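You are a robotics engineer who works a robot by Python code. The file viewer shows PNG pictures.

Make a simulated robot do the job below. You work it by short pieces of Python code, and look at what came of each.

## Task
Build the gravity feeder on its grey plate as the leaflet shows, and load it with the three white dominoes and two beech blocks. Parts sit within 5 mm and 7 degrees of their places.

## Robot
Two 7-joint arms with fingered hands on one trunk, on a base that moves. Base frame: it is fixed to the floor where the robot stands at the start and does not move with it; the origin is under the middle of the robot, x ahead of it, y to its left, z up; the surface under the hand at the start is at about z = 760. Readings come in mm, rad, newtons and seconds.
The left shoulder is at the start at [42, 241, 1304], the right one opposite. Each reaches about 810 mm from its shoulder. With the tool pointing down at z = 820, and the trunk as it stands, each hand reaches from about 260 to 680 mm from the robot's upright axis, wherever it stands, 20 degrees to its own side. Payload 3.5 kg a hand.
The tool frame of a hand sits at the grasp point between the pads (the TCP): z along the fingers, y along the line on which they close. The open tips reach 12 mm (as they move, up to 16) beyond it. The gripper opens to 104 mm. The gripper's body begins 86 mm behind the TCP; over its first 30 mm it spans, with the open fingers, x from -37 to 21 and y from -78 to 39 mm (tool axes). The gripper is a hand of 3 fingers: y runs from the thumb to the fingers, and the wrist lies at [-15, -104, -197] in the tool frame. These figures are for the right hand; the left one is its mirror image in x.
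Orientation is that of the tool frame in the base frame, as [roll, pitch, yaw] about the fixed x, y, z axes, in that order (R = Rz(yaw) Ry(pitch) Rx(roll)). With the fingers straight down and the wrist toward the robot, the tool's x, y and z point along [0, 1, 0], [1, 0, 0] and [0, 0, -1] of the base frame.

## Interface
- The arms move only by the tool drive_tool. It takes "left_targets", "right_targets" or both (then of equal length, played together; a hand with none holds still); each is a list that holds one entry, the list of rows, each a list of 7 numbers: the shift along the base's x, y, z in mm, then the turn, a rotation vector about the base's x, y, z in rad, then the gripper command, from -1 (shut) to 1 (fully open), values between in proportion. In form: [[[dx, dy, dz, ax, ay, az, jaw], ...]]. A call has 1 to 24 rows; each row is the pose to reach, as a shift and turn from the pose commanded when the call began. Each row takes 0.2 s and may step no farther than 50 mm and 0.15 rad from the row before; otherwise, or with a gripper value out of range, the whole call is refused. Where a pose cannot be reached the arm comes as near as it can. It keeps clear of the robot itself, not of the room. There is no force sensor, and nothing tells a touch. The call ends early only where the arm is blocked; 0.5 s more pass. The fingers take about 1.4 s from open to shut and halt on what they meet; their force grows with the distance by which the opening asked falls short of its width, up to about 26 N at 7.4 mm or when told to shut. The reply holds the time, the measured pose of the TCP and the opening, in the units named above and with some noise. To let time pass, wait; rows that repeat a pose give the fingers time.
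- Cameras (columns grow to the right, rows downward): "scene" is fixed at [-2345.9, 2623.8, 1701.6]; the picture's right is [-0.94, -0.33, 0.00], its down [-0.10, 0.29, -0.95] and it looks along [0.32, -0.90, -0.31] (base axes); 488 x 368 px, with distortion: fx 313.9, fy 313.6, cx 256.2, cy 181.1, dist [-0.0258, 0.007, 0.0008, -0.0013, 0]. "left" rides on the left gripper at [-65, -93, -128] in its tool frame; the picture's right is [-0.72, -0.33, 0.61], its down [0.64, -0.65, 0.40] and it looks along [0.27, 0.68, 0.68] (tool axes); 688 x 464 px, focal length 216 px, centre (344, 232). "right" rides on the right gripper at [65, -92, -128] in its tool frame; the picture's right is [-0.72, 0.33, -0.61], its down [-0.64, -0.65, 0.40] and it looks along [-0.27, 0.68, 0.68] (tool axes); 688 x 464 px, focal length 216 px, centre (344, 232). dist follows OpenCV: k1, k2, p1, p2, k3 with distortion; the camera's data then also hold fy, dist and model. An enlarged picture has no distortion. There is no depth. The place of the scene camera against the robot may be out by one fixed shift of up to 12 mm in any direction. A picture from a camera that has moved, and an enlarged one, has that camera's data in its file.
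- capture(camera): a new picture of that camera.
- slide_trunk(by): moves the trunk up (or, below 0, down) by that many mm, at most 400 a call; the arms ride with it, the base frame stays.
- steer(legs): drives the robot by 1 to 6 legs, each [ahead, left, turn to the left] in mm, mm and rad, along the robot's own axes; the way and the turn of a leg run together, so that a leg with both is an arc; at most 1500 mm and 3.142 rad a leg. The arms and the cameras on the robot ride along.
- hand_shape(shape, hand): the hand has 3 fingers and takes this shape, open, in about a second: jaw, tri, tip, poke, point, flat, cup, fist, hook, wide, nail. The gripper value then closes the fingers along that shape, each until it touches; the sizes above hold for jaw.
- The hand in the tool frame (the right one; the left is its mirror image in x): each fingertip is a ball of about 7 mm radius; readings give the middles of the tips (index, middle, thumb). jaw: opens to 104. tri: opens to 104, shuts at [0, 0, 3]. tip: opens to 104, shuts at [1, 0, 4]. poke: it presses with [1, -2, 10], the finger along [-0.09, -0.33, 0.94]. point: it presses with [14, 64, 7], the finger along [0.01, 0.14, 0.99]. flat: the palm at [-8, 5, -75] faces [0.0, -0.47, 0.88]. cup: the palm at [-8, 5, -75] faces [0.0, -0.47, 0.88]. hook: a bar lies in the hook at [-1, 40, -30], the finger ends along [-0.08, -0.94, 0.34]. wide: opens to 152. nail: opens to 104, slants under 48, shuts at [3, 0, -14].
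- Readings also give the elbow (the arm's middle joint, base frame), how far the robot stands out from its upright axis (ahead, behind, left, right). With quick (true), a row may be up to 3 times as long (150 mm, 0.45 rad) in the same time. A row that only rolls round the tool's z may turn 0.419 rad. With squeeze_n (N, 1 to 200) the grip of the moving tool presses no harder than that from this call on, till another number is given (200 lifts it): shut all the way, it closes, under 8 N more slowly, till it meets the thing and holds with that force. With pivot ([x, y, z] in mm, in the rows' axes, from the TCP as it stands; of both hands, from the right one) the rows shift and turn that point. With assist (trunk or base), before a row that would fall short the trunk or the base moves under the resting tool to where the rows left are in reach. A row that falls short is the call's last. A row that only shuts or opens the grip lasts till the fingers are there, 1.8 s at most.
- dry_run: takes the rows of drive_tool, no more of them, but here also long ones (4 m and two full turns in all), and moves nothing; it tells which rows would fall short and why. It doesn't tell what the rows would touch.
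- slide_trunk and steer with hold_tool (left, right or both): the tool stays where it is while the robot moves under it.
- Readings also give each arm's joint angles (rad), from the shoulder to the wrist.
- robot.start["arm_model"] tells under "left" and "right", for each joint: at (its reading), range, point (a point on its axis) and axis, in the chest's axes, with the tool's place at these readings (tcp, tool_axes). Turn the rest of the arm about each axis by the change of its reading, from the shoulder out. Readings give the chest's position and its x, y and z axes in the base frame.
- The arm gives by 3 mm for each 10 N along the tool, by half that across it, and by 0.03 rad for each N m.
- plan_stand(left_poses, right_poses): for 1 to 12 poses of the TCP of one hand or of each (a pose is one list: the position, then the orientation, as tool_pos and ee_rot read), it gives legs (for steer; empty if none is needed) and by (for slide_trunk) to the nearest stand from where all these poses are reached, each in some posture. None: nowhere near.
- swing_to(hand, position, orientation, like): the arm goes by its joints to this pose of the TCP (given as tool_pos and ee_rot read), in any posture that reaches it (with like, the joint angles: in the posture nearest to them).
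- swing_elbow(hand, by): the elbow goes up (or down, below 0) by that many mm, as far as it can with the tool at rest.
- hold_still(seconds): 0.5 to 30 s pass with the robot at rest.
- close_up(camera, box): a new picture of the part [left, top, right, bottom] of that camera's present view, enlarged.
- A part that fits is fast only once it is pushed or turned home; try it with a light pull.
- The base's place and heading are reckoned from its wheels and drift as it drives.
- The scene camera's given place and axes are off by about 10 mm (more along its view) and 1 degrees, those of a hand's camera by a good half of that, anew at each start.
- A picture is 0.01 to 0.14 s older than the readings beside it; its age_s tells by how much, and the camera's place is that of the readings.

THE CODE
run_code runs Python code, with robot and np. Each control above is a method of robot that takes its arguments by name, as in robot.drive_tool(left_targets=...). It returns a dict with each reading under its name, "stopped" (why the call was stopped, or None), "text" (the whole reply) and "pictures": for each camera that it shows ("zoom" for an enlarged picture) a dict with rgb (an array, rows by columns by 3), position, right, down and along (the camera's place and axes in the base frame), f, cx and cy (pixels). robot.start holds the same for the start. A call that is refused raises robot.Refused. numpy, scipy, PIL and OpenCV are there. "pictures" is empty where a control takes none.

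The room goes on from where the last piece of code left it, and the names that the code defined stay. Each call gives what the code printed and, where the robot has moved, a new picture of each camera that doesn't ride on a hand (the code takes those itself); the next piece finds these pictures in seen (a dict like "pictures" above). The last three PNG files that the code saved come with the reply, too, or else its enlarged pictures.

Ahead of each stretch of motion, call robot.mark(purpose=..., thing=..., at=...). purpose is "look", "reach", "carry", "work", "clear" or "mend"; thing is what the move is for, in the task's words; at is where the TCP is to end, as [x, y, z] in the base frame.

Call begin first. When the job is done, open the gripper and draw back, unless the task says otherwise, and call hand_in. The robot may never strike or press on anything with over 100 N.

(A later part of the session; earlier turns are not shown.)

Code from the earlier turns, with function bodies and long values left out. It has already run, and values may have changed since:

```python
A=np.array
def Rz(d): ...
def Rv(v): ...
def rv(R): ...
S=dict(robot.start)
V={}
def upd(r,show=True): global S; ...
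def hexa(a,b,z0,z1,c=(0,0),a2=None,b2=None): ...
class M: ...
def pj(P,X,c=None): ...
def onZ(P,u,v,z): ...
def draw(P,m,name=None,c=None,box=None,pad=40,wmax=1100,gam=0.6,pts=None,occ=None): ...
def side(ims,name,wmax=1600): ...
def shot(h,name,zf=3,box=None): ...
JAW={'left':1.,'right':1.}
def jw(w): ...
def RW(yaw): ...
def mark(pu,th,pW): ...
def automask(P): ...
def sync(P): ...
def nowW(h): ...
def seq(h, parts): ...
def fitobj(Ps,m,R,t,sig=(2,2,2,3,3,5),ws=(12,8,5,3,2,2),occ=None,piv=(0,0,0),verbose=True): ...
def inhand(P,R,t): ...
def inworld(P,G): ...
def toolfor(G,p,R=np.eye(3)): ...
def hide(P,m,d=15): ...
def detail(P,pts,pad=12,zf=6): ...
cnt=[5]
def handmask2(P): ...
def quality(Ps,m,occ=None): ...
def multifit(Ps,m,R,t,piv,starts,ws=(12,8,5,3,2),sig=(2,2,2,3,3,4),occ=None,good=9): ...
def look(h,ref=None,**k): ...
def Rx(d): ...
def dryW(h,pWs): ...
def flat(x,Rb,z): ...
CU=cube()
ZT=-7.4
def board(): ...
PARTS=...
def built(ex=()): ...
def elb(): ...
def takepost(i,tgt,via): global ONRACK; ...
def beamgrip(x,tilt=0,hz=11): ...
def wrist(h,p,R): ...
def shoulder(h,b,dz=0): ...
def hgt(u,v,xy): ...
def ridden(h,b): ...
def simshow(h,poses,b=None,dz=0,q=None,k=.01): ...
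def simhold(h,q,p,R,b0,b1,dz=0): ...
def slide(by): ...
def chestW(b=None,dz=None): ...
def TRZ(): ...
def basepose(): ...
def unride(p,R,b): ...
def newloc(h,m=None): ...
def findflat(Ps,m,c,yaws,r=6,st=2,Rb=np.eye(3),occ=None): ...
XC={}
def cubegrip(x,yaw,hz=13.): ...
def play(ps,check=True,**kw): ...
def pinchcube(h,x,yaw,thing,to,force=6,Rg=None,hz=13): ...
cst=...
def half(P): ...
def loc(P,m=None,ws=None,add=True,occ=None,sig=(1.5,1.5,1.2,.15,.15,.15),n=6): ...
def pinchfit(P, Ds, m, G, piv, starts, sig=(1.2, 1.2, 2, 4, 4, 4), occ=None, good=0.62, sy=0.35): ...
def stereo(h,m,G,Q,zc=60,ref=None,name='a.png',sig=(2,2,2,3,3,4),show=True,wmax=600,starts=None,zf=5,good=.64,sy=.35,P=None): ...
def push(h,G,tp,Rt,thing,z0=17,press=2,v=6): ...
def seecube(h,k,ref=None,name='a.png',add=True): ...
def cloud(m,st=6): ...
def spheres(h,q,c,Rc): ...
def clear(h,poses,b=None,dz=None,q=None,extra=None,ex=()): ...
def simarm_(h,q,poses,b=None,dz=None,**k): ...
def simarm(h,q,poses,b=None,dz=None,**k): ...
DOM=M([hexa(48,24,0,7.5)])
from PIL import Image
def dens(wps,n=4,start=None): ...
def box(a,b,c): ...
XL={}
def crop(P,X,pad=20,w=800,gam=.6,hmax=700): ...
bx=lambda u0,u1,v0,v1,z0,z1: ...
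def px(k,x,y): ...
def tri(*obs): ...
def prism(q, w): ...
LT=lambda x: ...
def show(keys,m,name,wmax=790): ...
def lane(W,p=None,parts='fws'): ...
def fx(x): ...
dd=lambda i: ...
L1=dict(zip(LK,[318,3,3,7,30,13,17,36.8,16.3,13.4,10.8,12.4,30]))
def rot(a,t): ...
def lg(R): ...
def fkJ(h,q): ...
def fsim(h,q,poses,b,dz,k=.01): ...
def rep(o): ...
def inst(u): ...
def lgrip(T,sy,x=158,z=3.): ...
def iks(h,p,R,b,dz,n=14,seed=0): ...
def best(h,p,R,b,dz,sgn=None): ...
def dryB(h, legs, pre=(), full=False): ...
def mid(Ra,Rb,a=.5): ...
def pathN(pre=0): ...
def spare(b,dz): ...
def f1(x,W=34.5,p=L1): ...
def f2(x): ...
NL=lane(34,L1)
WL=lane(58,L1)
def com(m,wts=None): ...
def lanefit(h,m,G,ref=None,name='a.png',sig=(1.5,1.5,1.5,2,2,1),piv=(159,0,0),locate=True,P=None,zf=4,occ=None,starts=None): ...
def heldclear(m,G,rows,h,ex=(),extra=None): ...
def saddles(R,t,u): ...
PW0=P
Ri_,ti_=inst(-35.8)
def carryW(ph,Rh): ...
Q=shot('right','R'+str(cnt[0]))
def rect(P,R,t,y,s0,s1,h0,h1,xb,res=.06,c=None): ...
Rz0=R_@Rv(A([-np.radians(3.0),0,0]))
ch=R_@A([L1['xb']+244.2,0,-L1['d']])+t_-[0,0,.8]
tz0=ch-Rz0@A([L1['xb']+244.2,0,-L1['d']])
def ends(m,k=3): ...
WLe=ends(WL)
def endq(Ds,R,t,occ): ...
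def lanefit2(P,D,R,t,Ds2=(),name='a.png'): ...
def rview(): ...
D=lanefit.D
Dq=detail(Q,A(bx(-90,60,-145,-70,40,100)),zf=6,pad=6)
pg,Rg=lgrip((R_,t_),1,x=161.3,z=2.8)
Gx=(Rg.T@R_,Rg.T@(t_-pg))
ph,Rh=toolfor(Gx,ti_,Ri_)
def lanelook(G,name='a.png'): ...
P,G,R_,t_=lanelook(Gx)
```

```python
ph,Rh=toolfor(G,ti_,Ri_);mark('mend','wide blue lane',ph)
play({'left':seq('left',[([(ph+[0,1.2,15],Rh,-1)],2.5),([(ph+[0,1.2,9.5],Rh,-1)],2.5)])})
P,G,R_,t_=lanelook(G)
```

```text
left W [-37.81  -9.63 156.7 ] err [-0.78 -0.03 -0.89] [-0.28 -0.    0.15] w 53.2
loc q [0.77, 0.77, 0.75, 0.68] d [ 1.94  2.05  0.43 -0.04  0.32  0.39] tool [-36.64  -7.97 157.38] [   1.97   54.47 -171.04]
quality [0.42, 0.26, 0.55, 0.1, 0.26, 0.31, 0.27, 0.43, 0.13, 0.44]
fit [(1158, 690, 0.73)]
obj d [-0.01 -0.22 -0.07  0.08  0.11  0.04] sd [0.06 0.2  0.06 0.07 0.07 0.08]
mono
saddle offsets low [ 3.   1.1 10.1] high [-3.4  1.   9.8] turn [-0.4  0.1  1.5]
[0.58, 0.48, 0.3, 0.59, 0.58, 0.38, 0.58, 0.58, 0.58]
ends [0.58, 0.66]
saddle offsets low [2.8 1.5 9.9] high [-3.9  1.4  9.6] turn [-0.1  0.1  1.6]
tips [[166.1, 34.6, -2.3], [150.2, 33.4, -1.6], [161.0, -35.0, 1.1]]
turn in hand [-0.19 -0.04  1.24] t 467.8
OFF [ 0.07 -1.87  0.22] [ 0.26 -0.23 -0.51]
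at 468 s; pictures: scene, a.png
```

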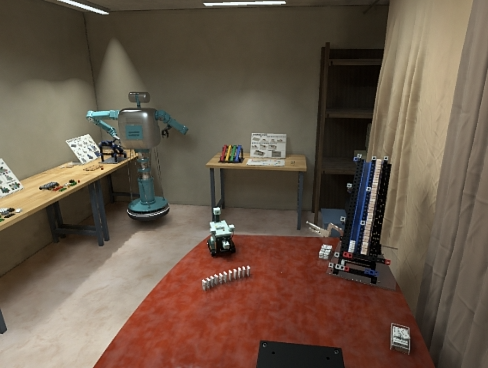

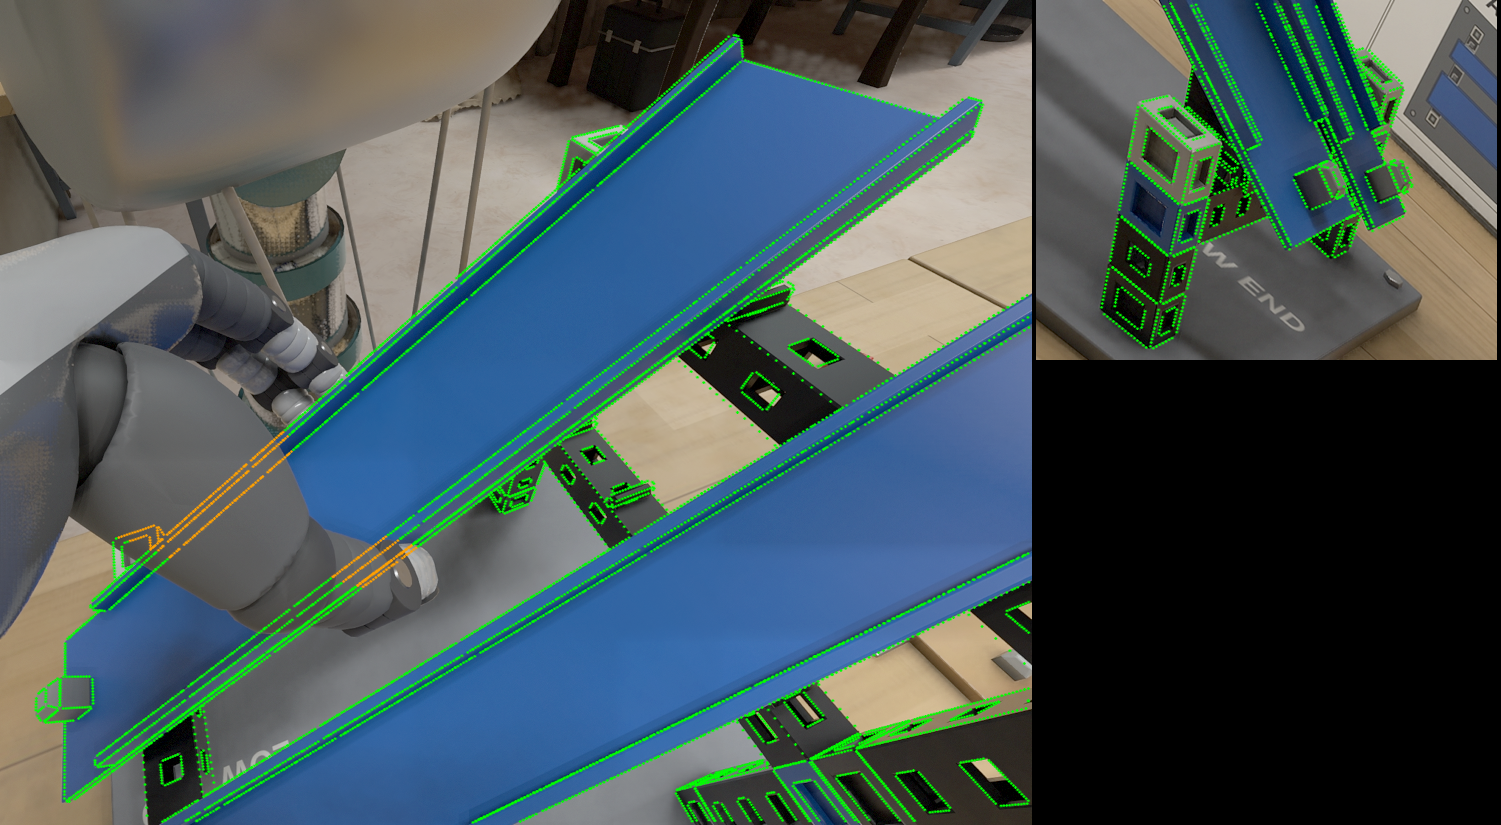

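```python
print(S['left_fingertips'])
ph,Rh=toolfor(G,ti_,Ri_);mark('mend','wide blue lane',ph)
play({'left':seq('left',[([(ph+[0,.6,9],Rh,-1)],1.),([(ph+[0,.4,6.5],Rh,-1)],1.5)])})
P,G,R_,t_=lanelook(G);print(S['left_fingertips'])
```

```text
[[-5.3, 34.5, 4.4], [10.6, 33.1, 3.6], [-1.1, -35.2, 2.2]]
left W [-37.32 -10.9  153.6 ] err [-0.85 -0.22 -0.69] [-0.18  0.24 -0.19] w 53.2
loc q [0.74, 0.74, 0.74, 0.74] d [ 2.18  1.89 -0.02 -0.09  0.31  0.25] tool [-36.32  -9.15 154.23] [ -0.9  -54.36 170.23]
quality [0.55, 0.55, 0.4, 0.19, 0.21, 0.56, 0.56, 0.35, 0.33, 0.28]
fit [(1154, 705, 0.7)]
obj d [ 0.01 -0.15 -0.06  0.06  0.07  0.01] sd [0.04 0.16 0.06 0.06 0.07 0.06]
mono
saddle offsets low [-1.1  0.1  7. ] high [0.4 0.4 6.3] turn [ 0.1  0.2 -0.4]
[0.57, 0.47, 0.26, 0.57, 0.57, 0.38, 0.56, 0.56, 0.57]
ends [0.58, 0.64]
saddle offsets low [-1.2  0.2  6.6] high [0.6 0.2 6.4] turn [-0.1  0.1 -0.4]
tips [[166.2, 34.6, -2.2], [150.3, 33.4, -1.5], [161.2, -35.0, 1.1]]
turn in hand [-0.11  0.11 -0.09] t 469.0
OFF [ 0.34 -1.72  0.06] [ 0.28 -0.47 -0.26]
[[-5.3, 34.5, 4.4], [10.6, 33.1, 3.6], [-1.1, -35.2, 2.2]]
at 469 s; pictures: scene, a.png
```

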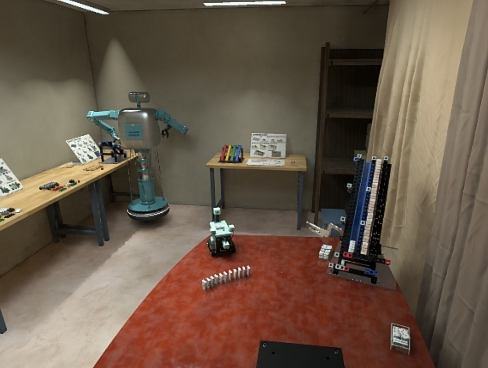

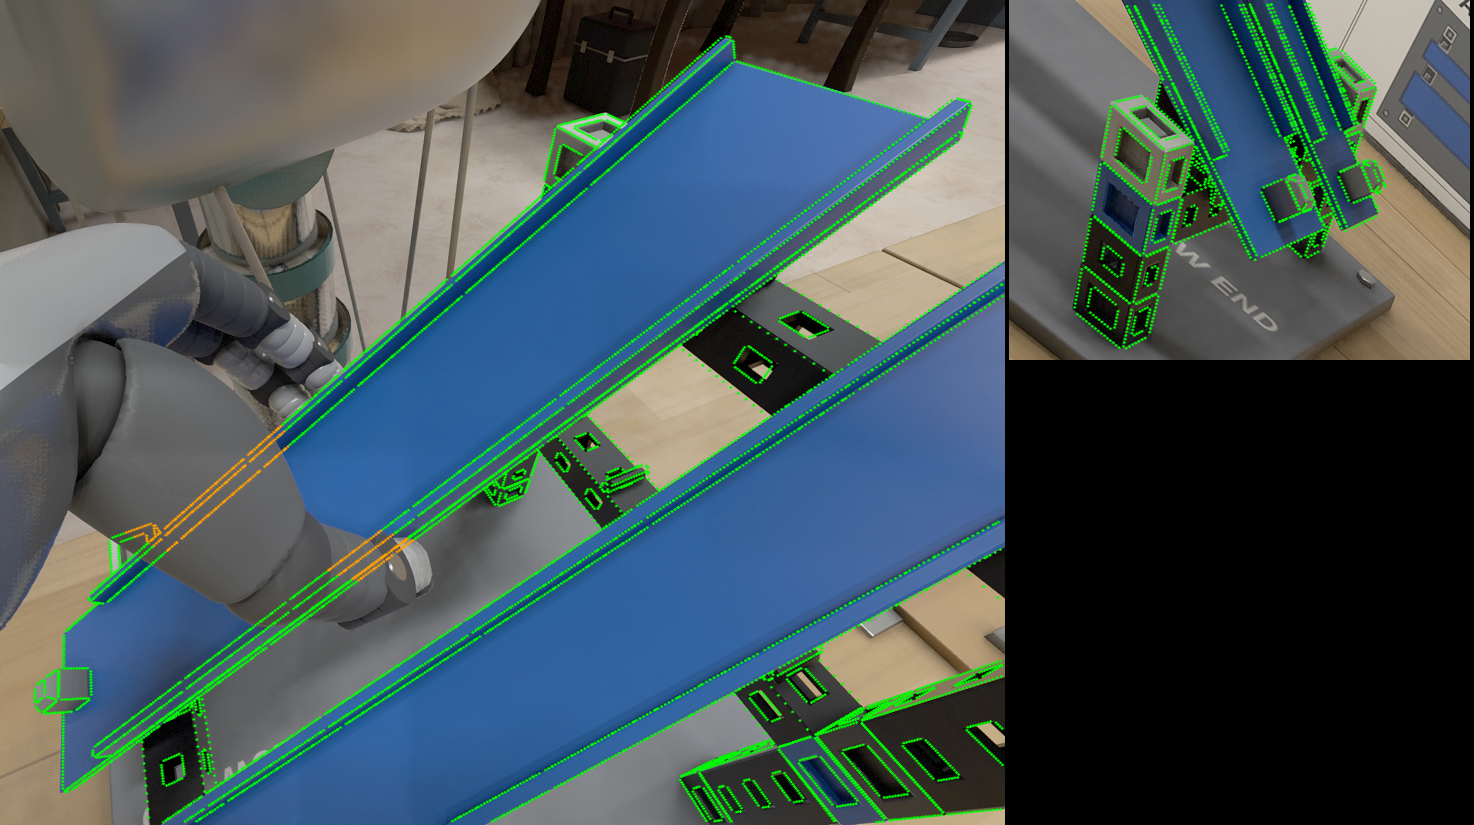

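```python
ph,Rh=toolfor(G,ti_,Ri_);Rh=mid(nowW('left')[1],Rh,.6);mark('work','wide blue lane',ph)
play({'left':seq('left',[([(ph+[0,.2,-1.],Rh,-1)],2.5)])})
P,G,R_,t_=lanelook(G);print(S['left_fingertips'])
```

```text
left W [-38.   -11.13 146.4 ] err [-1.76 -0.62 -0.36] [-0.25  0.35 -0.3 ] w 53.3
loc q [0.77, 0.75, 0.75, 0.75] d [ 1.7   2.12 -0.12 -0.01  0.13  0.3 ] tool [-36.71  -9.22 146.98] [ -1.06 -54.48 170.28]
quality [0.55, 0.58]
fit [(1166, 743, 0.58)]
obj d [ 0.09 -0.02  0.09  0.   -0.29 -0.18] sd [0.04 0.16 0.05 0.06 0.07 0.07]
mono
saddle offsets low [-0.9 -0.1  1. ] high [ 0.5  0.5 -0. ] turn [-0.2  0.3 -0.3]
[0.54, 0.49, 0.27, 0.54, 0.58, 0.23, 0.54, 0.54, 0.55]
ends [0.6, 0.59]
saddle offsets low [-1.   0.1  0.4] high [0.6 0.2 0. ] turn [-0.3  0.1 -0.4]
tips [[164.9, 33.3, -2.2], [149.6, 33.8, -2.1], [159.9, -34.4, -1.2]]
turn in hand [-0.21  0.1  -0.07] t 470.2
OFF [ 1.   -1.55 -0.21] [ 0.26 -0.47 -0.07]
[[-4.7, 32.8, 3.8], [10.6, 33.1, 3.6], [-0.3, -35.0, 3.6]]
at 470 s; pictures: scene, a.png
```

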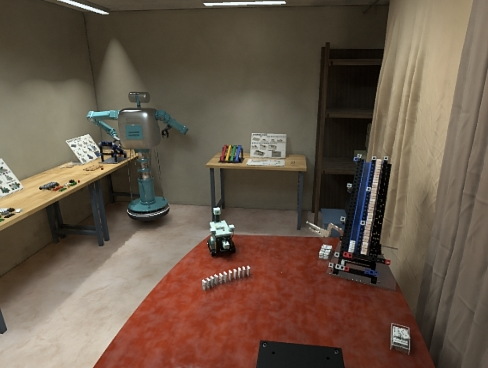

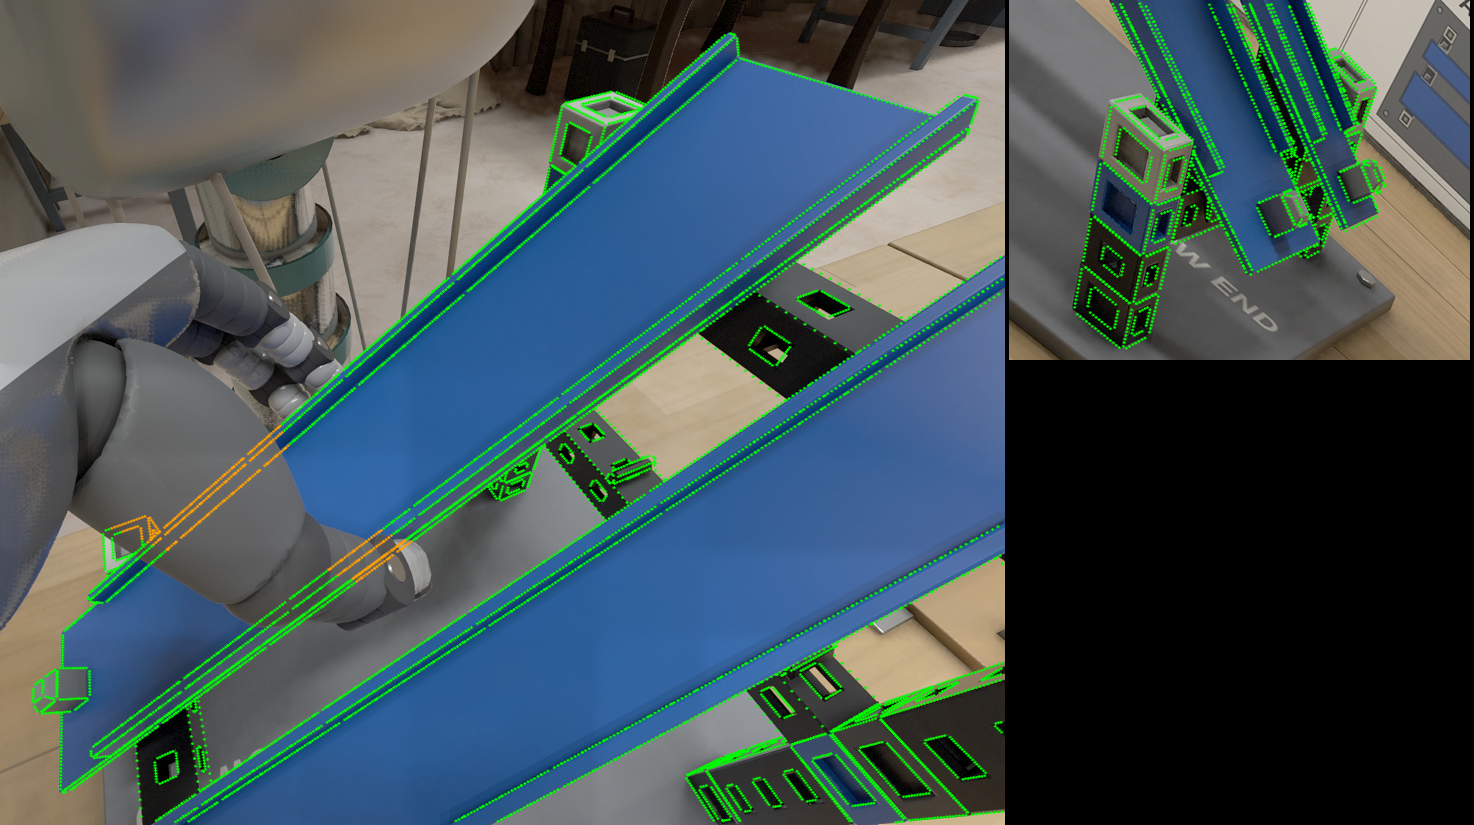

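```python
PARTS['WL']=(WL,R_,t_);GWf=G
def pegpose(k,yaw=0):
    m_,R,t=PARTS[k];return R@Rz(yaw),t+R@A([L1['xp'],0,0])
def onlane(R,yaw): return R@Rz(-90)@RW(yaw)      # hand frame square to the lane; yaw as in the room
tg,Rg=cubegrip(XC['R2'],XC['R2'][2]-180)
Rp,tp=pegpose('NL');n_=Rp[:,2];pnow,Rnow=nowW('left')
app=[(pnow+n_*42,Rnow),(A([10,-150,170]),mid(Rnow,Rg,.7)),(tg+[0,-12,120],Rg),(tg+[0,0,45],Rg),(tg,Rg)]
print(dryW('left',app));q=clear('left',dens(app)[3:]);print(clear.best,q.round(2))
for yaw in(-180,-90):
    Rt=onlane(Rp,yaw);pt=tp+n_*13
    c_=[(tg+[0,-4,60],Rg),(pt+n_*55,mid(Rg,Rt,.8)),(pt+n_*24,Rt),(pt,Rt)]
    print(yaw,dryW('left',app+c_+[(pt,Rx(8)@Rt)]));q2=clear('left',dens(c_,start=(tg,Rg)),q=q);print(clear.best,q2.round(2))
```

```text
every row is in reach
left {'build': (31, 'palm')} err 0.0 margin 0.29
{'build': (31, 'palm'), 'leaflet': (140, 'cam'), 'wall': (291, 'fore'), 'back': (238, 'upper'), 'bench': (46, 'thumb')} [ 0.73  1.29 -1.56  1.52  2.22 -0.82 -2.1 ]
-180 every row is in reach
left {'build': (37, 'palm')} err 0.0 margin 0.54
{'build': (37, 'palm'), 'leaflet': (147, 'cam'), 'wall': (241, 'fore'), 'back': (244, 'upper'), 'bench': (61, 'thumb')} [ 0.59  1.22 -1.2   1.44  2.04 -1.44 -1.5 ]
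-90 every row is in reach
left {'build': (37, 'palm')} err 0.0 margin 0.34
{'build': (37, 'palm'), 'leaflet': (147, 'cam'), 'wall': (299, 'fore'), 'back': (238, 'upper'), 'bench': (61, 'thumb')} [ 0.43  1.54 -1.22  2.15  0.95 -0.87  0.76]
at 470 s; pictures: scene
```

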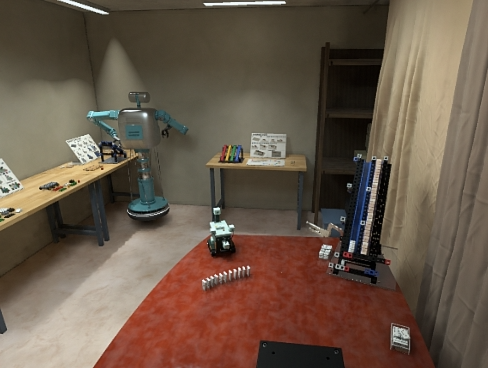

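```python
mark('clear','wide blue lane',app[0][0])
play({'left':seq('left',[('jaw',jw(67)),([(pnow+n_*20,Rnow,jw(67)),(pnow+n_*42,Rnow,jw(75))],[8,16])])})
Gx=(nowW('left')[1].T@R_,nowW('left')[1].T@(t_-nowW('left')[0]));del PARTS['WL'];P,_,R_,t_=lanelook(Gx);PARTS['WL']=(WL,R_,t_)
mark('reach','red cube',tg)
play({'left':seq('left',[([(*app[1],jw(90)),(*app[2],1.)],[32,28])])})
r=upd(robot.hand_shape(shape='tip',hand='left'));JAW['left']=1.
play({'left':seq('left',[([(tg+[0,-3,45],Rg,jw(36))],12)])})
P=seecube('left','R2',name='b.png');print(XC['R2'],S['left_fingertips'])
Image.fromarray(P['rgb']).resize((1376,928)).save('c.png')
```

```text
left W [-36.87 -35.52 181.1 ] err [-0.85 -0.78 -0.13] [-0.15 -0.06 -0.37] w 73.9
loc q [0.78, 0.78, 0.78, 0.78] d [ 1.34  2.26 -1.03 -0.1   0.16  0.32] tool [-35.9  -34.   180.58] [ -1.79 -54.55 170.39]
quality [0.68]
fit [(1071, 808, 0.26)]
obj d [ 0.    0.05  0.01 -0.02  0.01  0.01] sd [0.05 0.21 0.05 0.09 0.09 0.09]
mono
saddle offsets low [-0.9  0.1  1. ] high [ 0.6  0.7 -0.1] turn [-0.1  0.3 -0.3]
[0.6, 0.6, 0.32, 0.6, 0.6, 0.32, 0.6, 0.6, 0.6]
ends [0.66, 0.61]
saddle offsets low [-1.   0.   0.4] high [1.  0.  0.2] turn [-0.3  0.1 -0.5]
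tips [[165.3, 44.0, 39.4], [147.2, 44.8, 38.5], [158.4, -45.9, 41.4]]
turn in hand [ 0.44 -0.03 -0.34] t 472.6
OFF [ 0.31 -0.93  0.65] [ 0.12 -0.01 -0.06]
left W [  33.7  -199.26  126.2 ] err [-0.69  1.15 -0.04] [-0.09  0.17 -0.3 ] w 96.3
left W [  35.21 -190.76   51.4 ] err [0.9  1.05 0.16] [-0.09  0.17 -0.19] w 38.3
loc q [0.69, 0.68, 0.67, 0.66] d [ 1.33  1.54  0.44 -0.03 -0.04  0.25] tool [  36.25 -189.23   51.46] [  0.06  -0.13 173.63]
OFF [-1.52 -2.8  -0.21] [ 0.05 -0.07 -0.05]
flat [  34.83 -186.74   -6.12] q 0.58
[  34.83 -186.74   -6.12] [[0.7, 24.4, 4.7], [9.3, -4.5, -46.9], [0.0, -27.3, 3.1]]
at 479 s; pictures: scene, a.png, b.png, c.png
```

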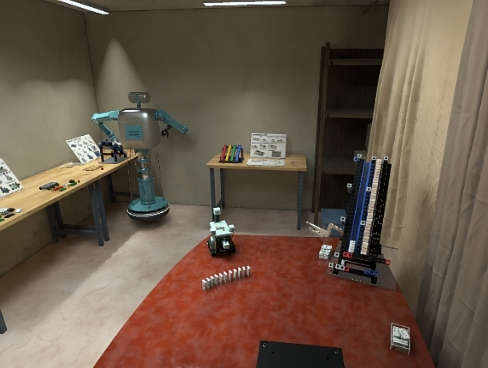

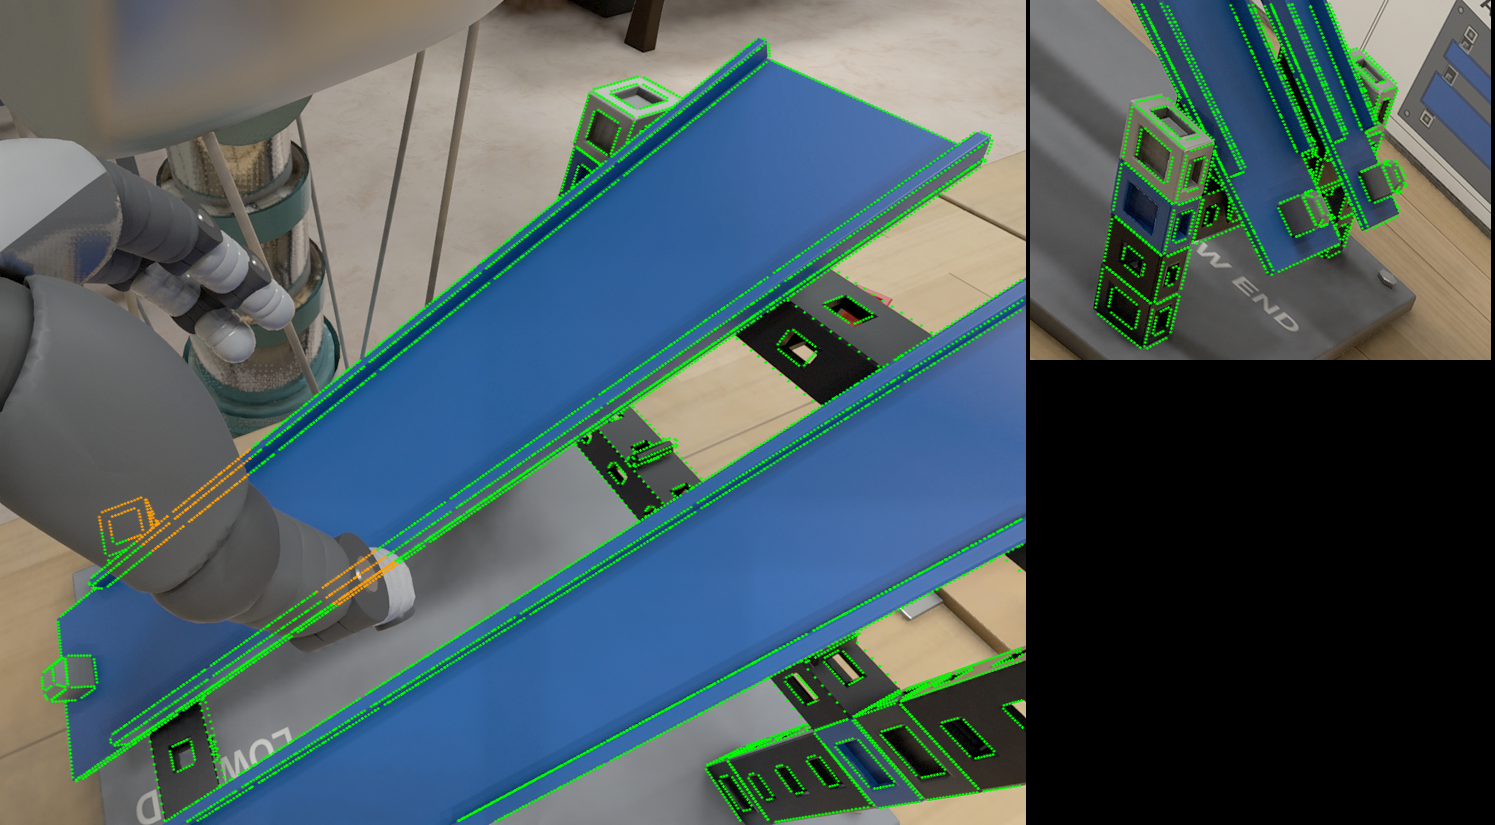

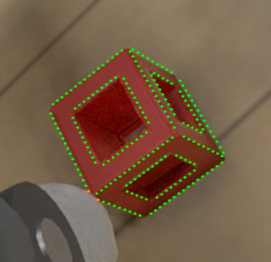

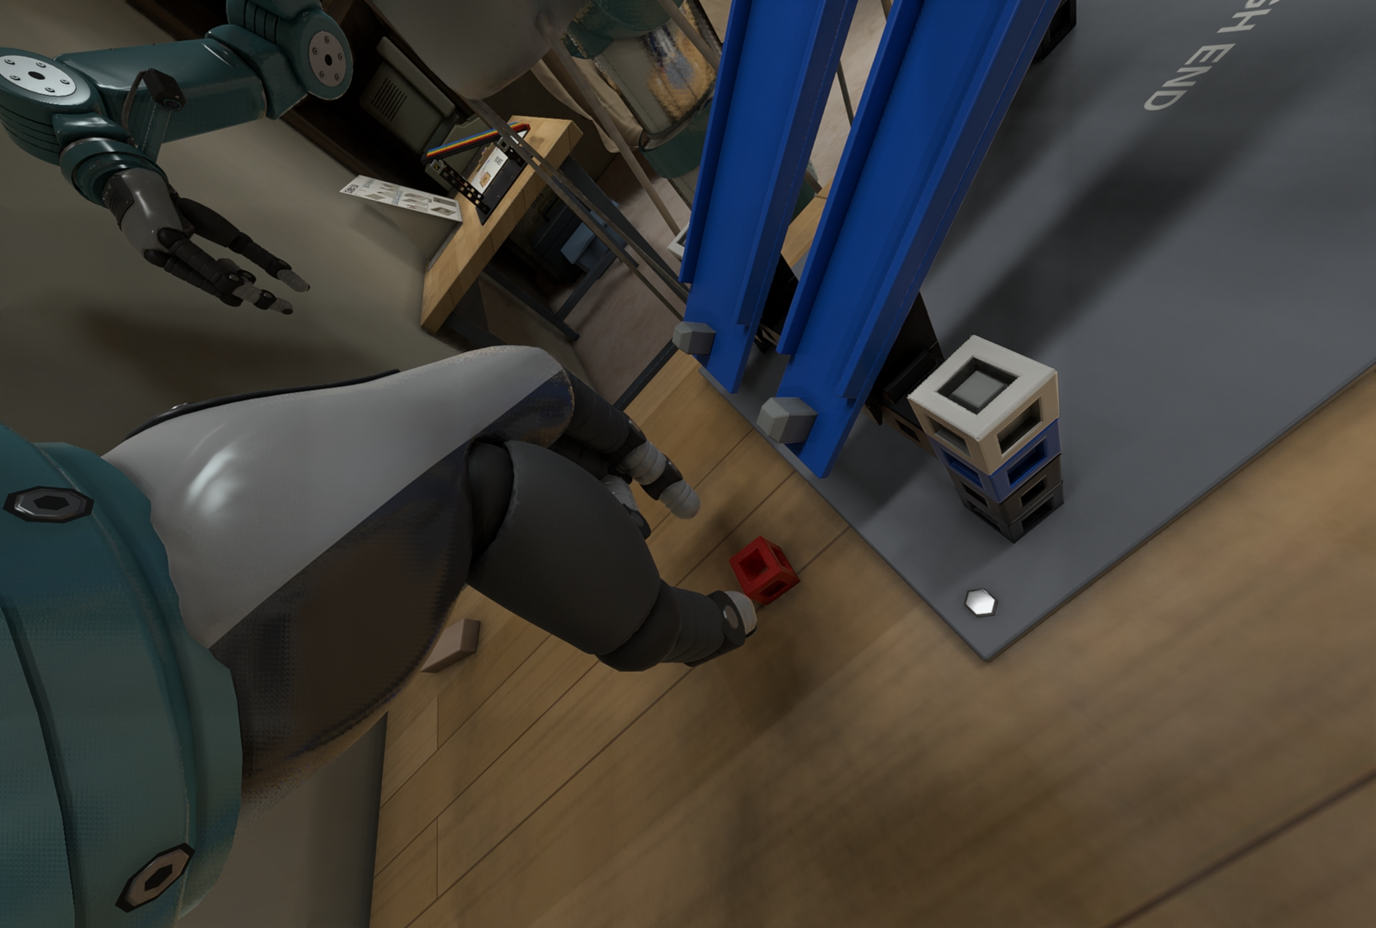

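```python
Rp,tp=pegpose('NL',-270);n_=Rp[:,2]
mark('reach','red cube',cubegrip(XC['R2'],0)[0])
tg,Rg,G=pinchcube('left',XC['R2'],XC['R2'][2]-180,'red cube',tp+n_*13)
pt,Rt=toolfor(G,tp,Rp)
play({'left':seq('left',[([(tg+[0,-1,18],Rg,-1)],9)])});assert S['left_gripper_width']>15
play({'left':seq('left',[([(tg+[0,-2,70],mid(Rg,Rt,.4),-1),(pt+n_*45,Rt,-1),(pt+n_*24,Rt,-1)],[20,16,8])])})
P,G,Ds=stereo('left',CU,G,Q,zc=10,starts=cst,sig=(1.2,1.2,2,4,4,4),zf=6,good=.58)
def off(P,G,R,t):
    Rc,tc=inworld(P,G);print('offset in target frame',(R.T@(tc-t)).round(1),'turn',np.degrees(rv(R.T@Rc)).round(1))
off(P,G,Rp,tp)
```

```text
left W [  33.2  -188.17    4.7 ] err [ 0.31  1.01 -0.69] [ 0.11  0.19 -0.04] w 14.4
[[0.0, 13.7, 3.8], [9.4, -4.4, -51.6], [0.3, -15.7, 2.5]]
left W [  31.33 -188.61   24.3 ] err [-1.65  1.07  0.91] [ 0.11  0.19 -0.04] w 14.3
Traceback (most recent call last):
  File "code193", line 5, in <module>
    play({'left':seq('left',[([(tg+[0,-1,18],Rg,-1)],9)])});assert S['left_gripper_width']>15
                                                                   ^^^^^^^^^^^^^^^^^^^^^^^^^^
AssertionError
at 483 s; pictures: scene
```

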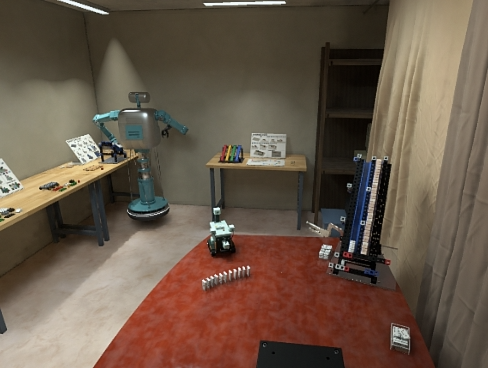

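```python
P,G,Ds=stereo('left',CU,G,Q,zc=10,starts=cst,sig=(1.2,1.2,2,4,4,4),zf=6,good=.58)
```

```text
loc q [0.67, 0.61, 0.61, 0.54] d [ 1.88  2.16 -0.36  0.02  0.01  0.19] tool [  32.97 -188.     23.45] [  0.05  -0.22 174.09]
quality [0.4, 0.41, 0.38, 0.29, 0.39, 0.33, 0.3, 0.44, 0.37, 0.37, 0.42, 0.43, 0.4]
PART at [  34.65 -187.1    10.76] tilt [ 2.86 -3.96] yaw 175.5
tips in part frame [[14.7, 0.1, 9.9], [-4.5, 5.8, 71.6], [-14.7, 1.2, 9.3]]
OFF [ 0.22 -2.08 -0.07] [-0.08 -0.13 -0.26]
at 483 s; pictures: a.png
```

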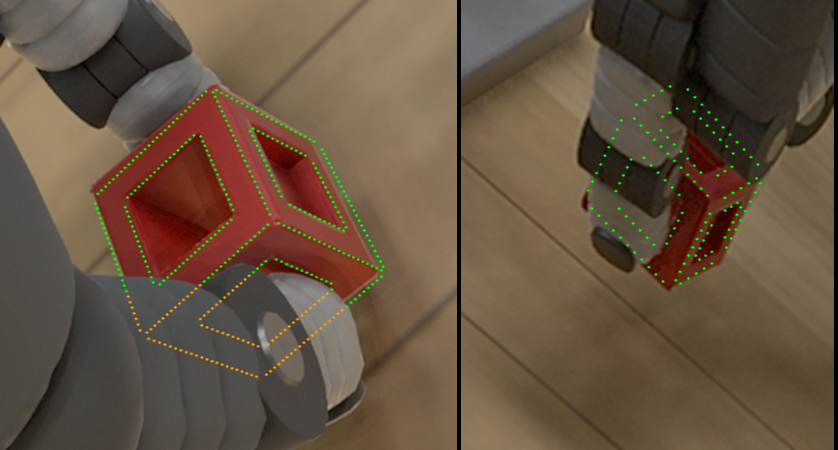

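```python
G=(Rg.T@Rz(XC['R2'][2]-180),A([0,0,13.]))
P,G,Ds=stereo('left',CU,G,None,zc=10,starts=cst,sig=(1.2,1.2,2,4,4,4),zf=6,good=.55,P=P,name='b.png')
pt,Rt=toolfor(G,tp,Rp);mark('carry','red cube',pt)
play({'left':seq('left',[([(tg+[0,-2,70],mid(Rg,Rt,.4),-1),(pt+n_*45,Rt,-1),(pt+n_*23,Rt,-1)],[20,16,8])])})
P,G,Ds=stereo('left',CU,G,None,zc=10,starts=cst,sig=(1.2,1.2,2,4,4,4),zf=6,good=.55)
def off(P,G,R,t):
    Rc,tc=inworld(P,G);print('offset in target frame',(R.T@(tc-t)).round(1),'turn',np.degrees(rv(R.T@Rc)).round(1))
off(P,G,Rp,tp)
```

```text
loc q [0.67, 0.67, 0.61, 0.61] d [ 1.7   2.24 -0.52  0.02  0.02  0.21] tool [  32.81 -187.98   23.3 ] [  0.06  -0.2  174.12]
quality [0.5, 0.5, 0.38, 0.33, 0.51, 0.39, 0.56]
PART at [  33.9  -187.65   11.78] tilt [ 0.48 -0.54] yaw 174.1
tips in part frame [[14.7, 0.4, 7.9], [-1.2, 8.4, 70.2], [-14.7, 0.6, 8.9]]
OFF [ 0.38 -2.06  0.08] [-0.07 -0.14 -0.29]
left W [  33.33 -150.36   87.9 ] err [-1.76  0.21 -1.31] [-0.2  0.  -0. ] w 14.3
loc q [0.66, 0.66, 0.66, 0.66] d [ 2.04  1.81  0.3  -0.14  0.13  0.11] tool [  35.18 -149.61   88.93] [  -1.38   52.78 -171.95]
quality [0.53, 0.53, 0.35, 0.45, 0.53, 0.45, 0.37, 0.53, 0.49, 0.45, 0.53, 0.53, 0.49]
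PART at [  36.1  -142.57   79.76] tilt [33.08  0.27] yaw -180.0
tips in part frame [[14.7, 0.5, 7.9], [-1.2, 7.8, 70.3], [-14.7, 0.8, 8.9]]
OFF [ 0.16 -1.4   0.28] [ 0.24 -0.06 -0.19]
offset in target frame [-0.1  0.5 23.2] turn [-0.4  0.1 -0.1]
at 485 s; pictures: scene, b.png, a.png
```

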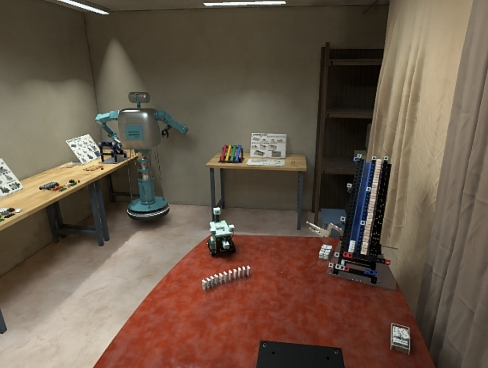

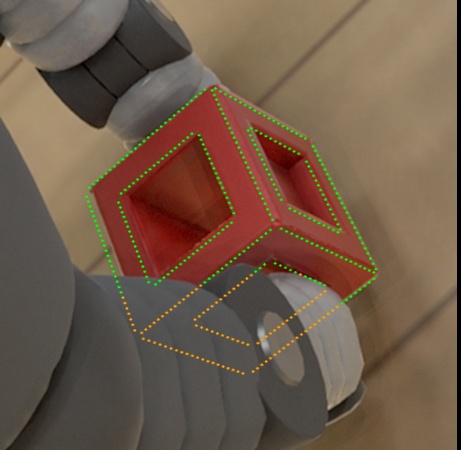

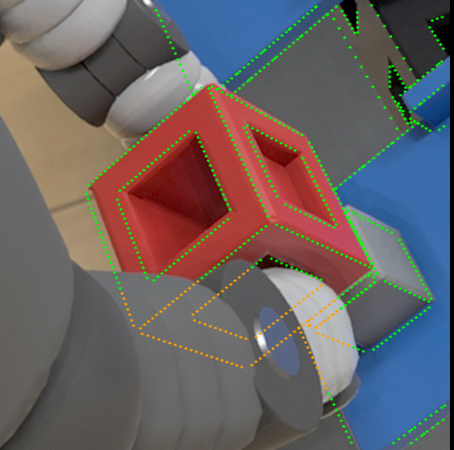

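```python
pt,Rt=toolfor(G,tp,Rp);mark('work','red cube',pt)
play({'left':seq('left',[([(pt+n_*19,Rt,-1),(pt+n_*9,Rt,-1)],3.5)])})
P,G2,Ds=stereo('left',CU,G,None,zc=10,starts=cst,sig=(1.2,1.2,2,4,4,4),zf=6,good=.52);off(P,G2,Rp,tp)
Dq=detail(Q,A(bx(-90,60,-160,-70,40,110)),zf=6,pad=6);draw(Dq,built()+CU.T(*inworld(P,G2)),'b.png',wmax=700,box=[0,0,9999,9999])
```

```text
left W [  34.74 -142.25   77.2 ] err [-0.12  0.16 -0.65] [-0.16 -0.09 -0.17] w 14.3
loc q [0.64, 0.64, 0.64, 0.64] d [ 1.81  1.2   0.17 -0.05  0.23  0.22] tool [  36.02 -141.4    77.75] [  -1.53   52.1  -172.18]
quality [0.53]
PART at [  36.96 -134.03   68.79] tilt [34.2   0.24] yaw -179.9
tips in part frame [[14.7, 0.7, 8.0], [-1.3, 6.0, 70.5], [-14.7, 1.0, 8.9]]
OFF [-0.91 -1.31  0.1 ] [ 0.29 -0.09 -0.06]
offset in target frame [-1.  -0.3  9.3] turn [-1.8  0.2 -0. ]
at 487 s; pictures: scene, a.png, b.png
```

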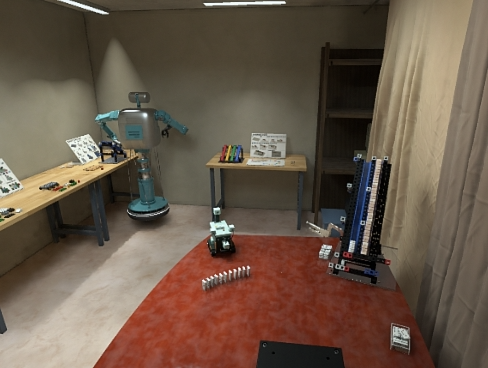

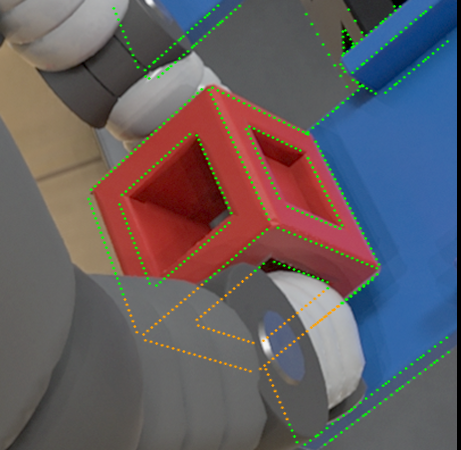

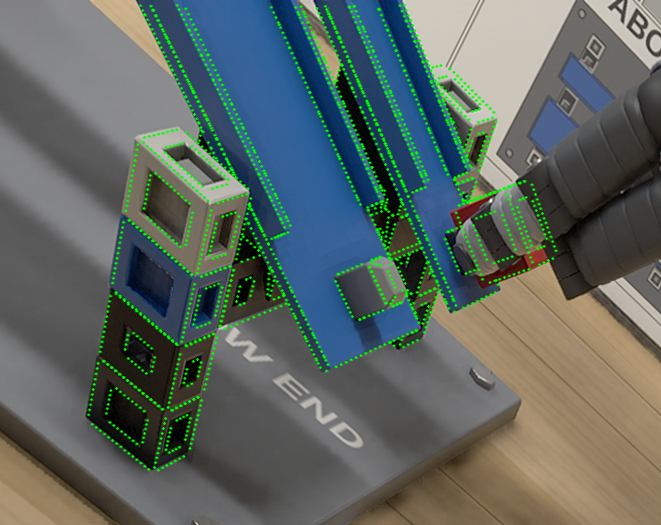

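```python
pt,Rt=toolfor(G,tp,Rp);pt=pt+[.3,0,0];mark('work','red cube',pt)
play({'left':seq('left',[([(pt+n_*.1,Rt,-1)],3.)])})
P,G2,Ds=stereo('left',CU,G,None,zc=10,starts=cst,sig=(1.2,1.2,2,4,4,4),zf=6,good=.52);off(P,G2,Rp,tp)
draw(P,built(),'b.png',wmax=1100,box=[900,0,2064,1100])
```

```text
left W [  32.61 -137.76   70.7 ] err [-1.19 -1.11  0.33] [-0.21 -0.07 -0.3 ] w 14.3
loc q [0.66, 0.66, 0.65, 0.65] d [ 3.09  1.87  0.6  -0.02  0.22  0.38] tool [  35.   -136.59   71.62] [  -1.6    52.05 -172.04]
quality [0.57]
PART at [  35.85 -129.37   62.94] tilt [33.98  0.61] yaw -180.0
tips in part frame [[14.7, 0.9, 7.6], [-1.1, 6.4, 70.2], [-14.7, 1.0, 8.7]]
OFF [-0.82 -0.63 -1.25] [ 0.34 -0.11 -0.09]
offset in target frame [ 0.  -0.8  1.9] turn [-1.5 -0.2 -0.3]
at 488 s; pictures: scene, a.png, b.png
```

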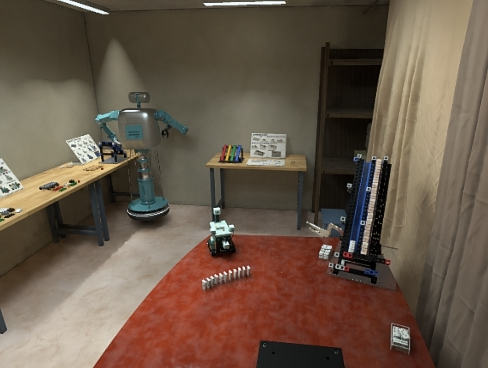

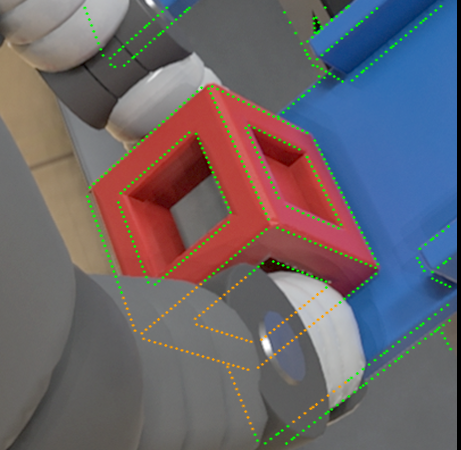

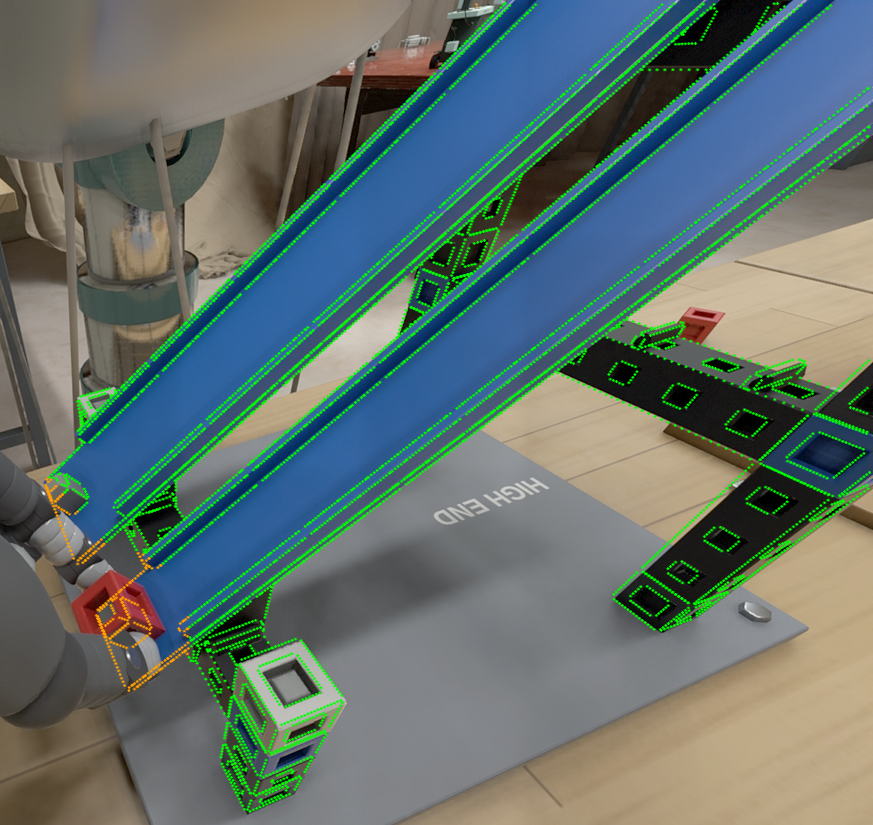

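```python
pt,Rt=toolfor(G2,tp,Rp);Rt=nowW('left')[1];pt=nowW('left')[0]-n_*1.5
mark('work','red cube',pt)
play({'left':seq('left',[([(pt,Rt,-1)],2.)])})
mark('clear','red cube',pt+n_*40)
play({'left':seq('left',[('jaw',jw(30)),([(pt+n_*20,Rt,jw(32)),(pt+n_*42,Rt,jw(36))],[8,14])])})
PARTS['R2']=(CU,Rp,tp);P=look('left',add=False)
D=detail(P,CU.T(Rp,tp).h.reshape(-1,3),zf=6,pad=14);handmask2(D);Dq=detail(Q,CU.T(Rp,tp).h.reshape(-1,3),zf=6,pad=10)
R_,t_=multifit([D,Dq],CU,Rp,tp,(0,0,10),[[0,0,0,0,0,0],[*(n_*1.5),0,0,0]],occ=built(('R2',)),sig=(1,1,1,2,2,2));print('cube offset',(Rp.T@(t_-tp)).round(1),np.degrees(rv(Rp.T@R_)))
PARTS['R2']=(CU,R_,t_);side([draw(d,built(),None,wmax=600,box=[0,0,9999,9999]) for d in(D,Dq)],'a.png')
```

```text
left W [  32.61 -137.76   70.6 ] err [-0.96 -1.94  1.46] [-0.21 -0.07 -0.3 ] w 14.3
left W [  35.63 -158.51  102.2 ] err [ 0.85  1.9  -1.4 ] [-0.38 -0.11 -0.36] w 34.1
loc q [0.67, 0.67, 0.67, 0.67] d [ 1.81  2.16  1.33 -0.12  0.02  0.35] tool [  36.55 -157.41  103.35] [  -1.28   51.81 -172.05]
OFF [-1.46 -3.2   0.26] [ 0.43  0.13 -0.09]
quality [0.64, 0.63]
fit [(208, 153, 0.46), (90, 74, 0.61)]
obj d [-0.11 -0.   -0.    0.02  0.45  0.07] sd [0.09 0.05 0.11 0.27 0.37 0.3 ]
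cube offset [ 1.6 -0.5  0.1] [-1.48 -1.38 -0.68]
at 491 s; pictures: scene, a.png
```

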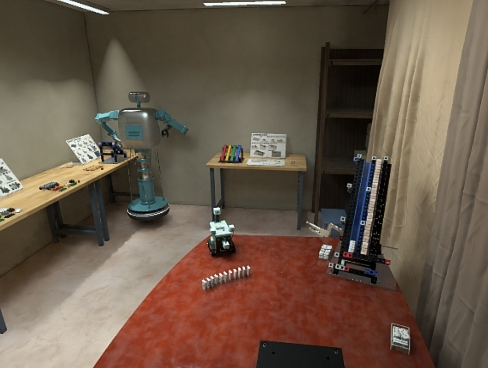

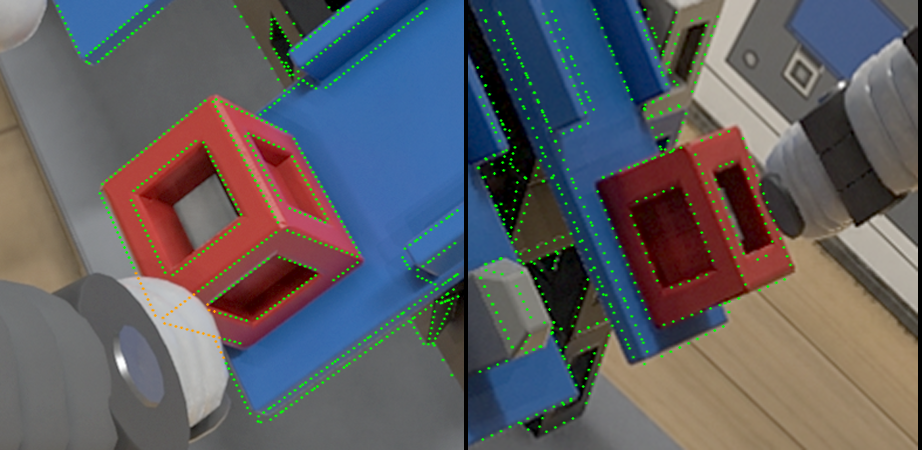

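```python
Dn=detail(P,NL.T(*PARTS['NL'][1:]).h.reshape(-1,3)[:40],zf=3,pad=10)
R_,t_=fitobj([Dn,detail(Q,A(bx(0,60,-145,-20,40,130)),zf=6,pad=6)],ends(NL),*PARTS['NL'][1:],sig=(1,.5,.5,.5,.3,.5),ws=(6,4,3,2),occ=built(('NL',)),piv=(159,0,0));saddles(R_,t_,35.8);PARTS['NL']=(NL,R_,t_)
x0=[340,-428,0];Dd=detail(Q,DOM.T(*flat(x0,np.eye(3),ZT)).h.reshape(-1,3),zf=6,pad=14)
XL['D3']=findflat([Dd],DOM,x0,A([-30,-20,-10,0,10,20,30.]),r=12,st=3)
ims=[draw(Dd,DOM.T(*flat(XL['D3'],np.eye(3),ZT)),None,wmax=500,box=[0,0,9999,9999])]
for k,P_ in V.items():
    if 'R' not in P_ or 'mask' not in P_: continue
    X=A([340,-428,0.]);d=X-P_['t'];q=pj(P_,X)
    if d@P_['R'][:,2]>30 and np.linalg.norm(d)<420 and 0<q[0]<2060 and 0<q[1]<1390 and not P_['mask'][int(q[1]),int(q[0])]: print(k,np.linalg.norm(d).round());last=k
ims.append(draw(V[last],DOM.T(*flat(XL['D3'],np.eye(3),ZT)),None,wmax=500));side(ims,'a.png')
print(onZ(PW0,1213*1.5,114*1.5,ZT),onZ(PW0,760*1.5,337*1.5,ZT))
print({k:v.round(1).tolist() for k,v in XL.items()})
```

```text
fit [(418, 311, 0.63), (163, 137, 0.26)]
obj d [-0.35  0.64 -0.22  0.06 -0.09 -0.28] sd [0.15 0.16 0.21 0.13 0.18 0.15]
saddle offsets low [-0.7  0.5 -0.3] high [ 0.4  0.5 -0.6] turn [ 0.2  0.1 -0.3]
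flat [ 347.56 -427.69    3.87] q 0.9
R65 271.0
R66 144.0
R67 148.0
R68 124.0
R69 164.0
L101 368.0
[-157.11 -545.73   -7.4 ] [ 177.5  -545.34   -7.4 ]
{'D1': [399.3, 340.0, 77.7], 'E1': [322.8, 329.7, 4.2], 'D2': [-74.9, -269.2, 78.5], 'E2': [-107.5, -440.1, 71.0], 'D3': [347.6, -427.7, 3.9]}
at 491 s; pictures: a.png
```

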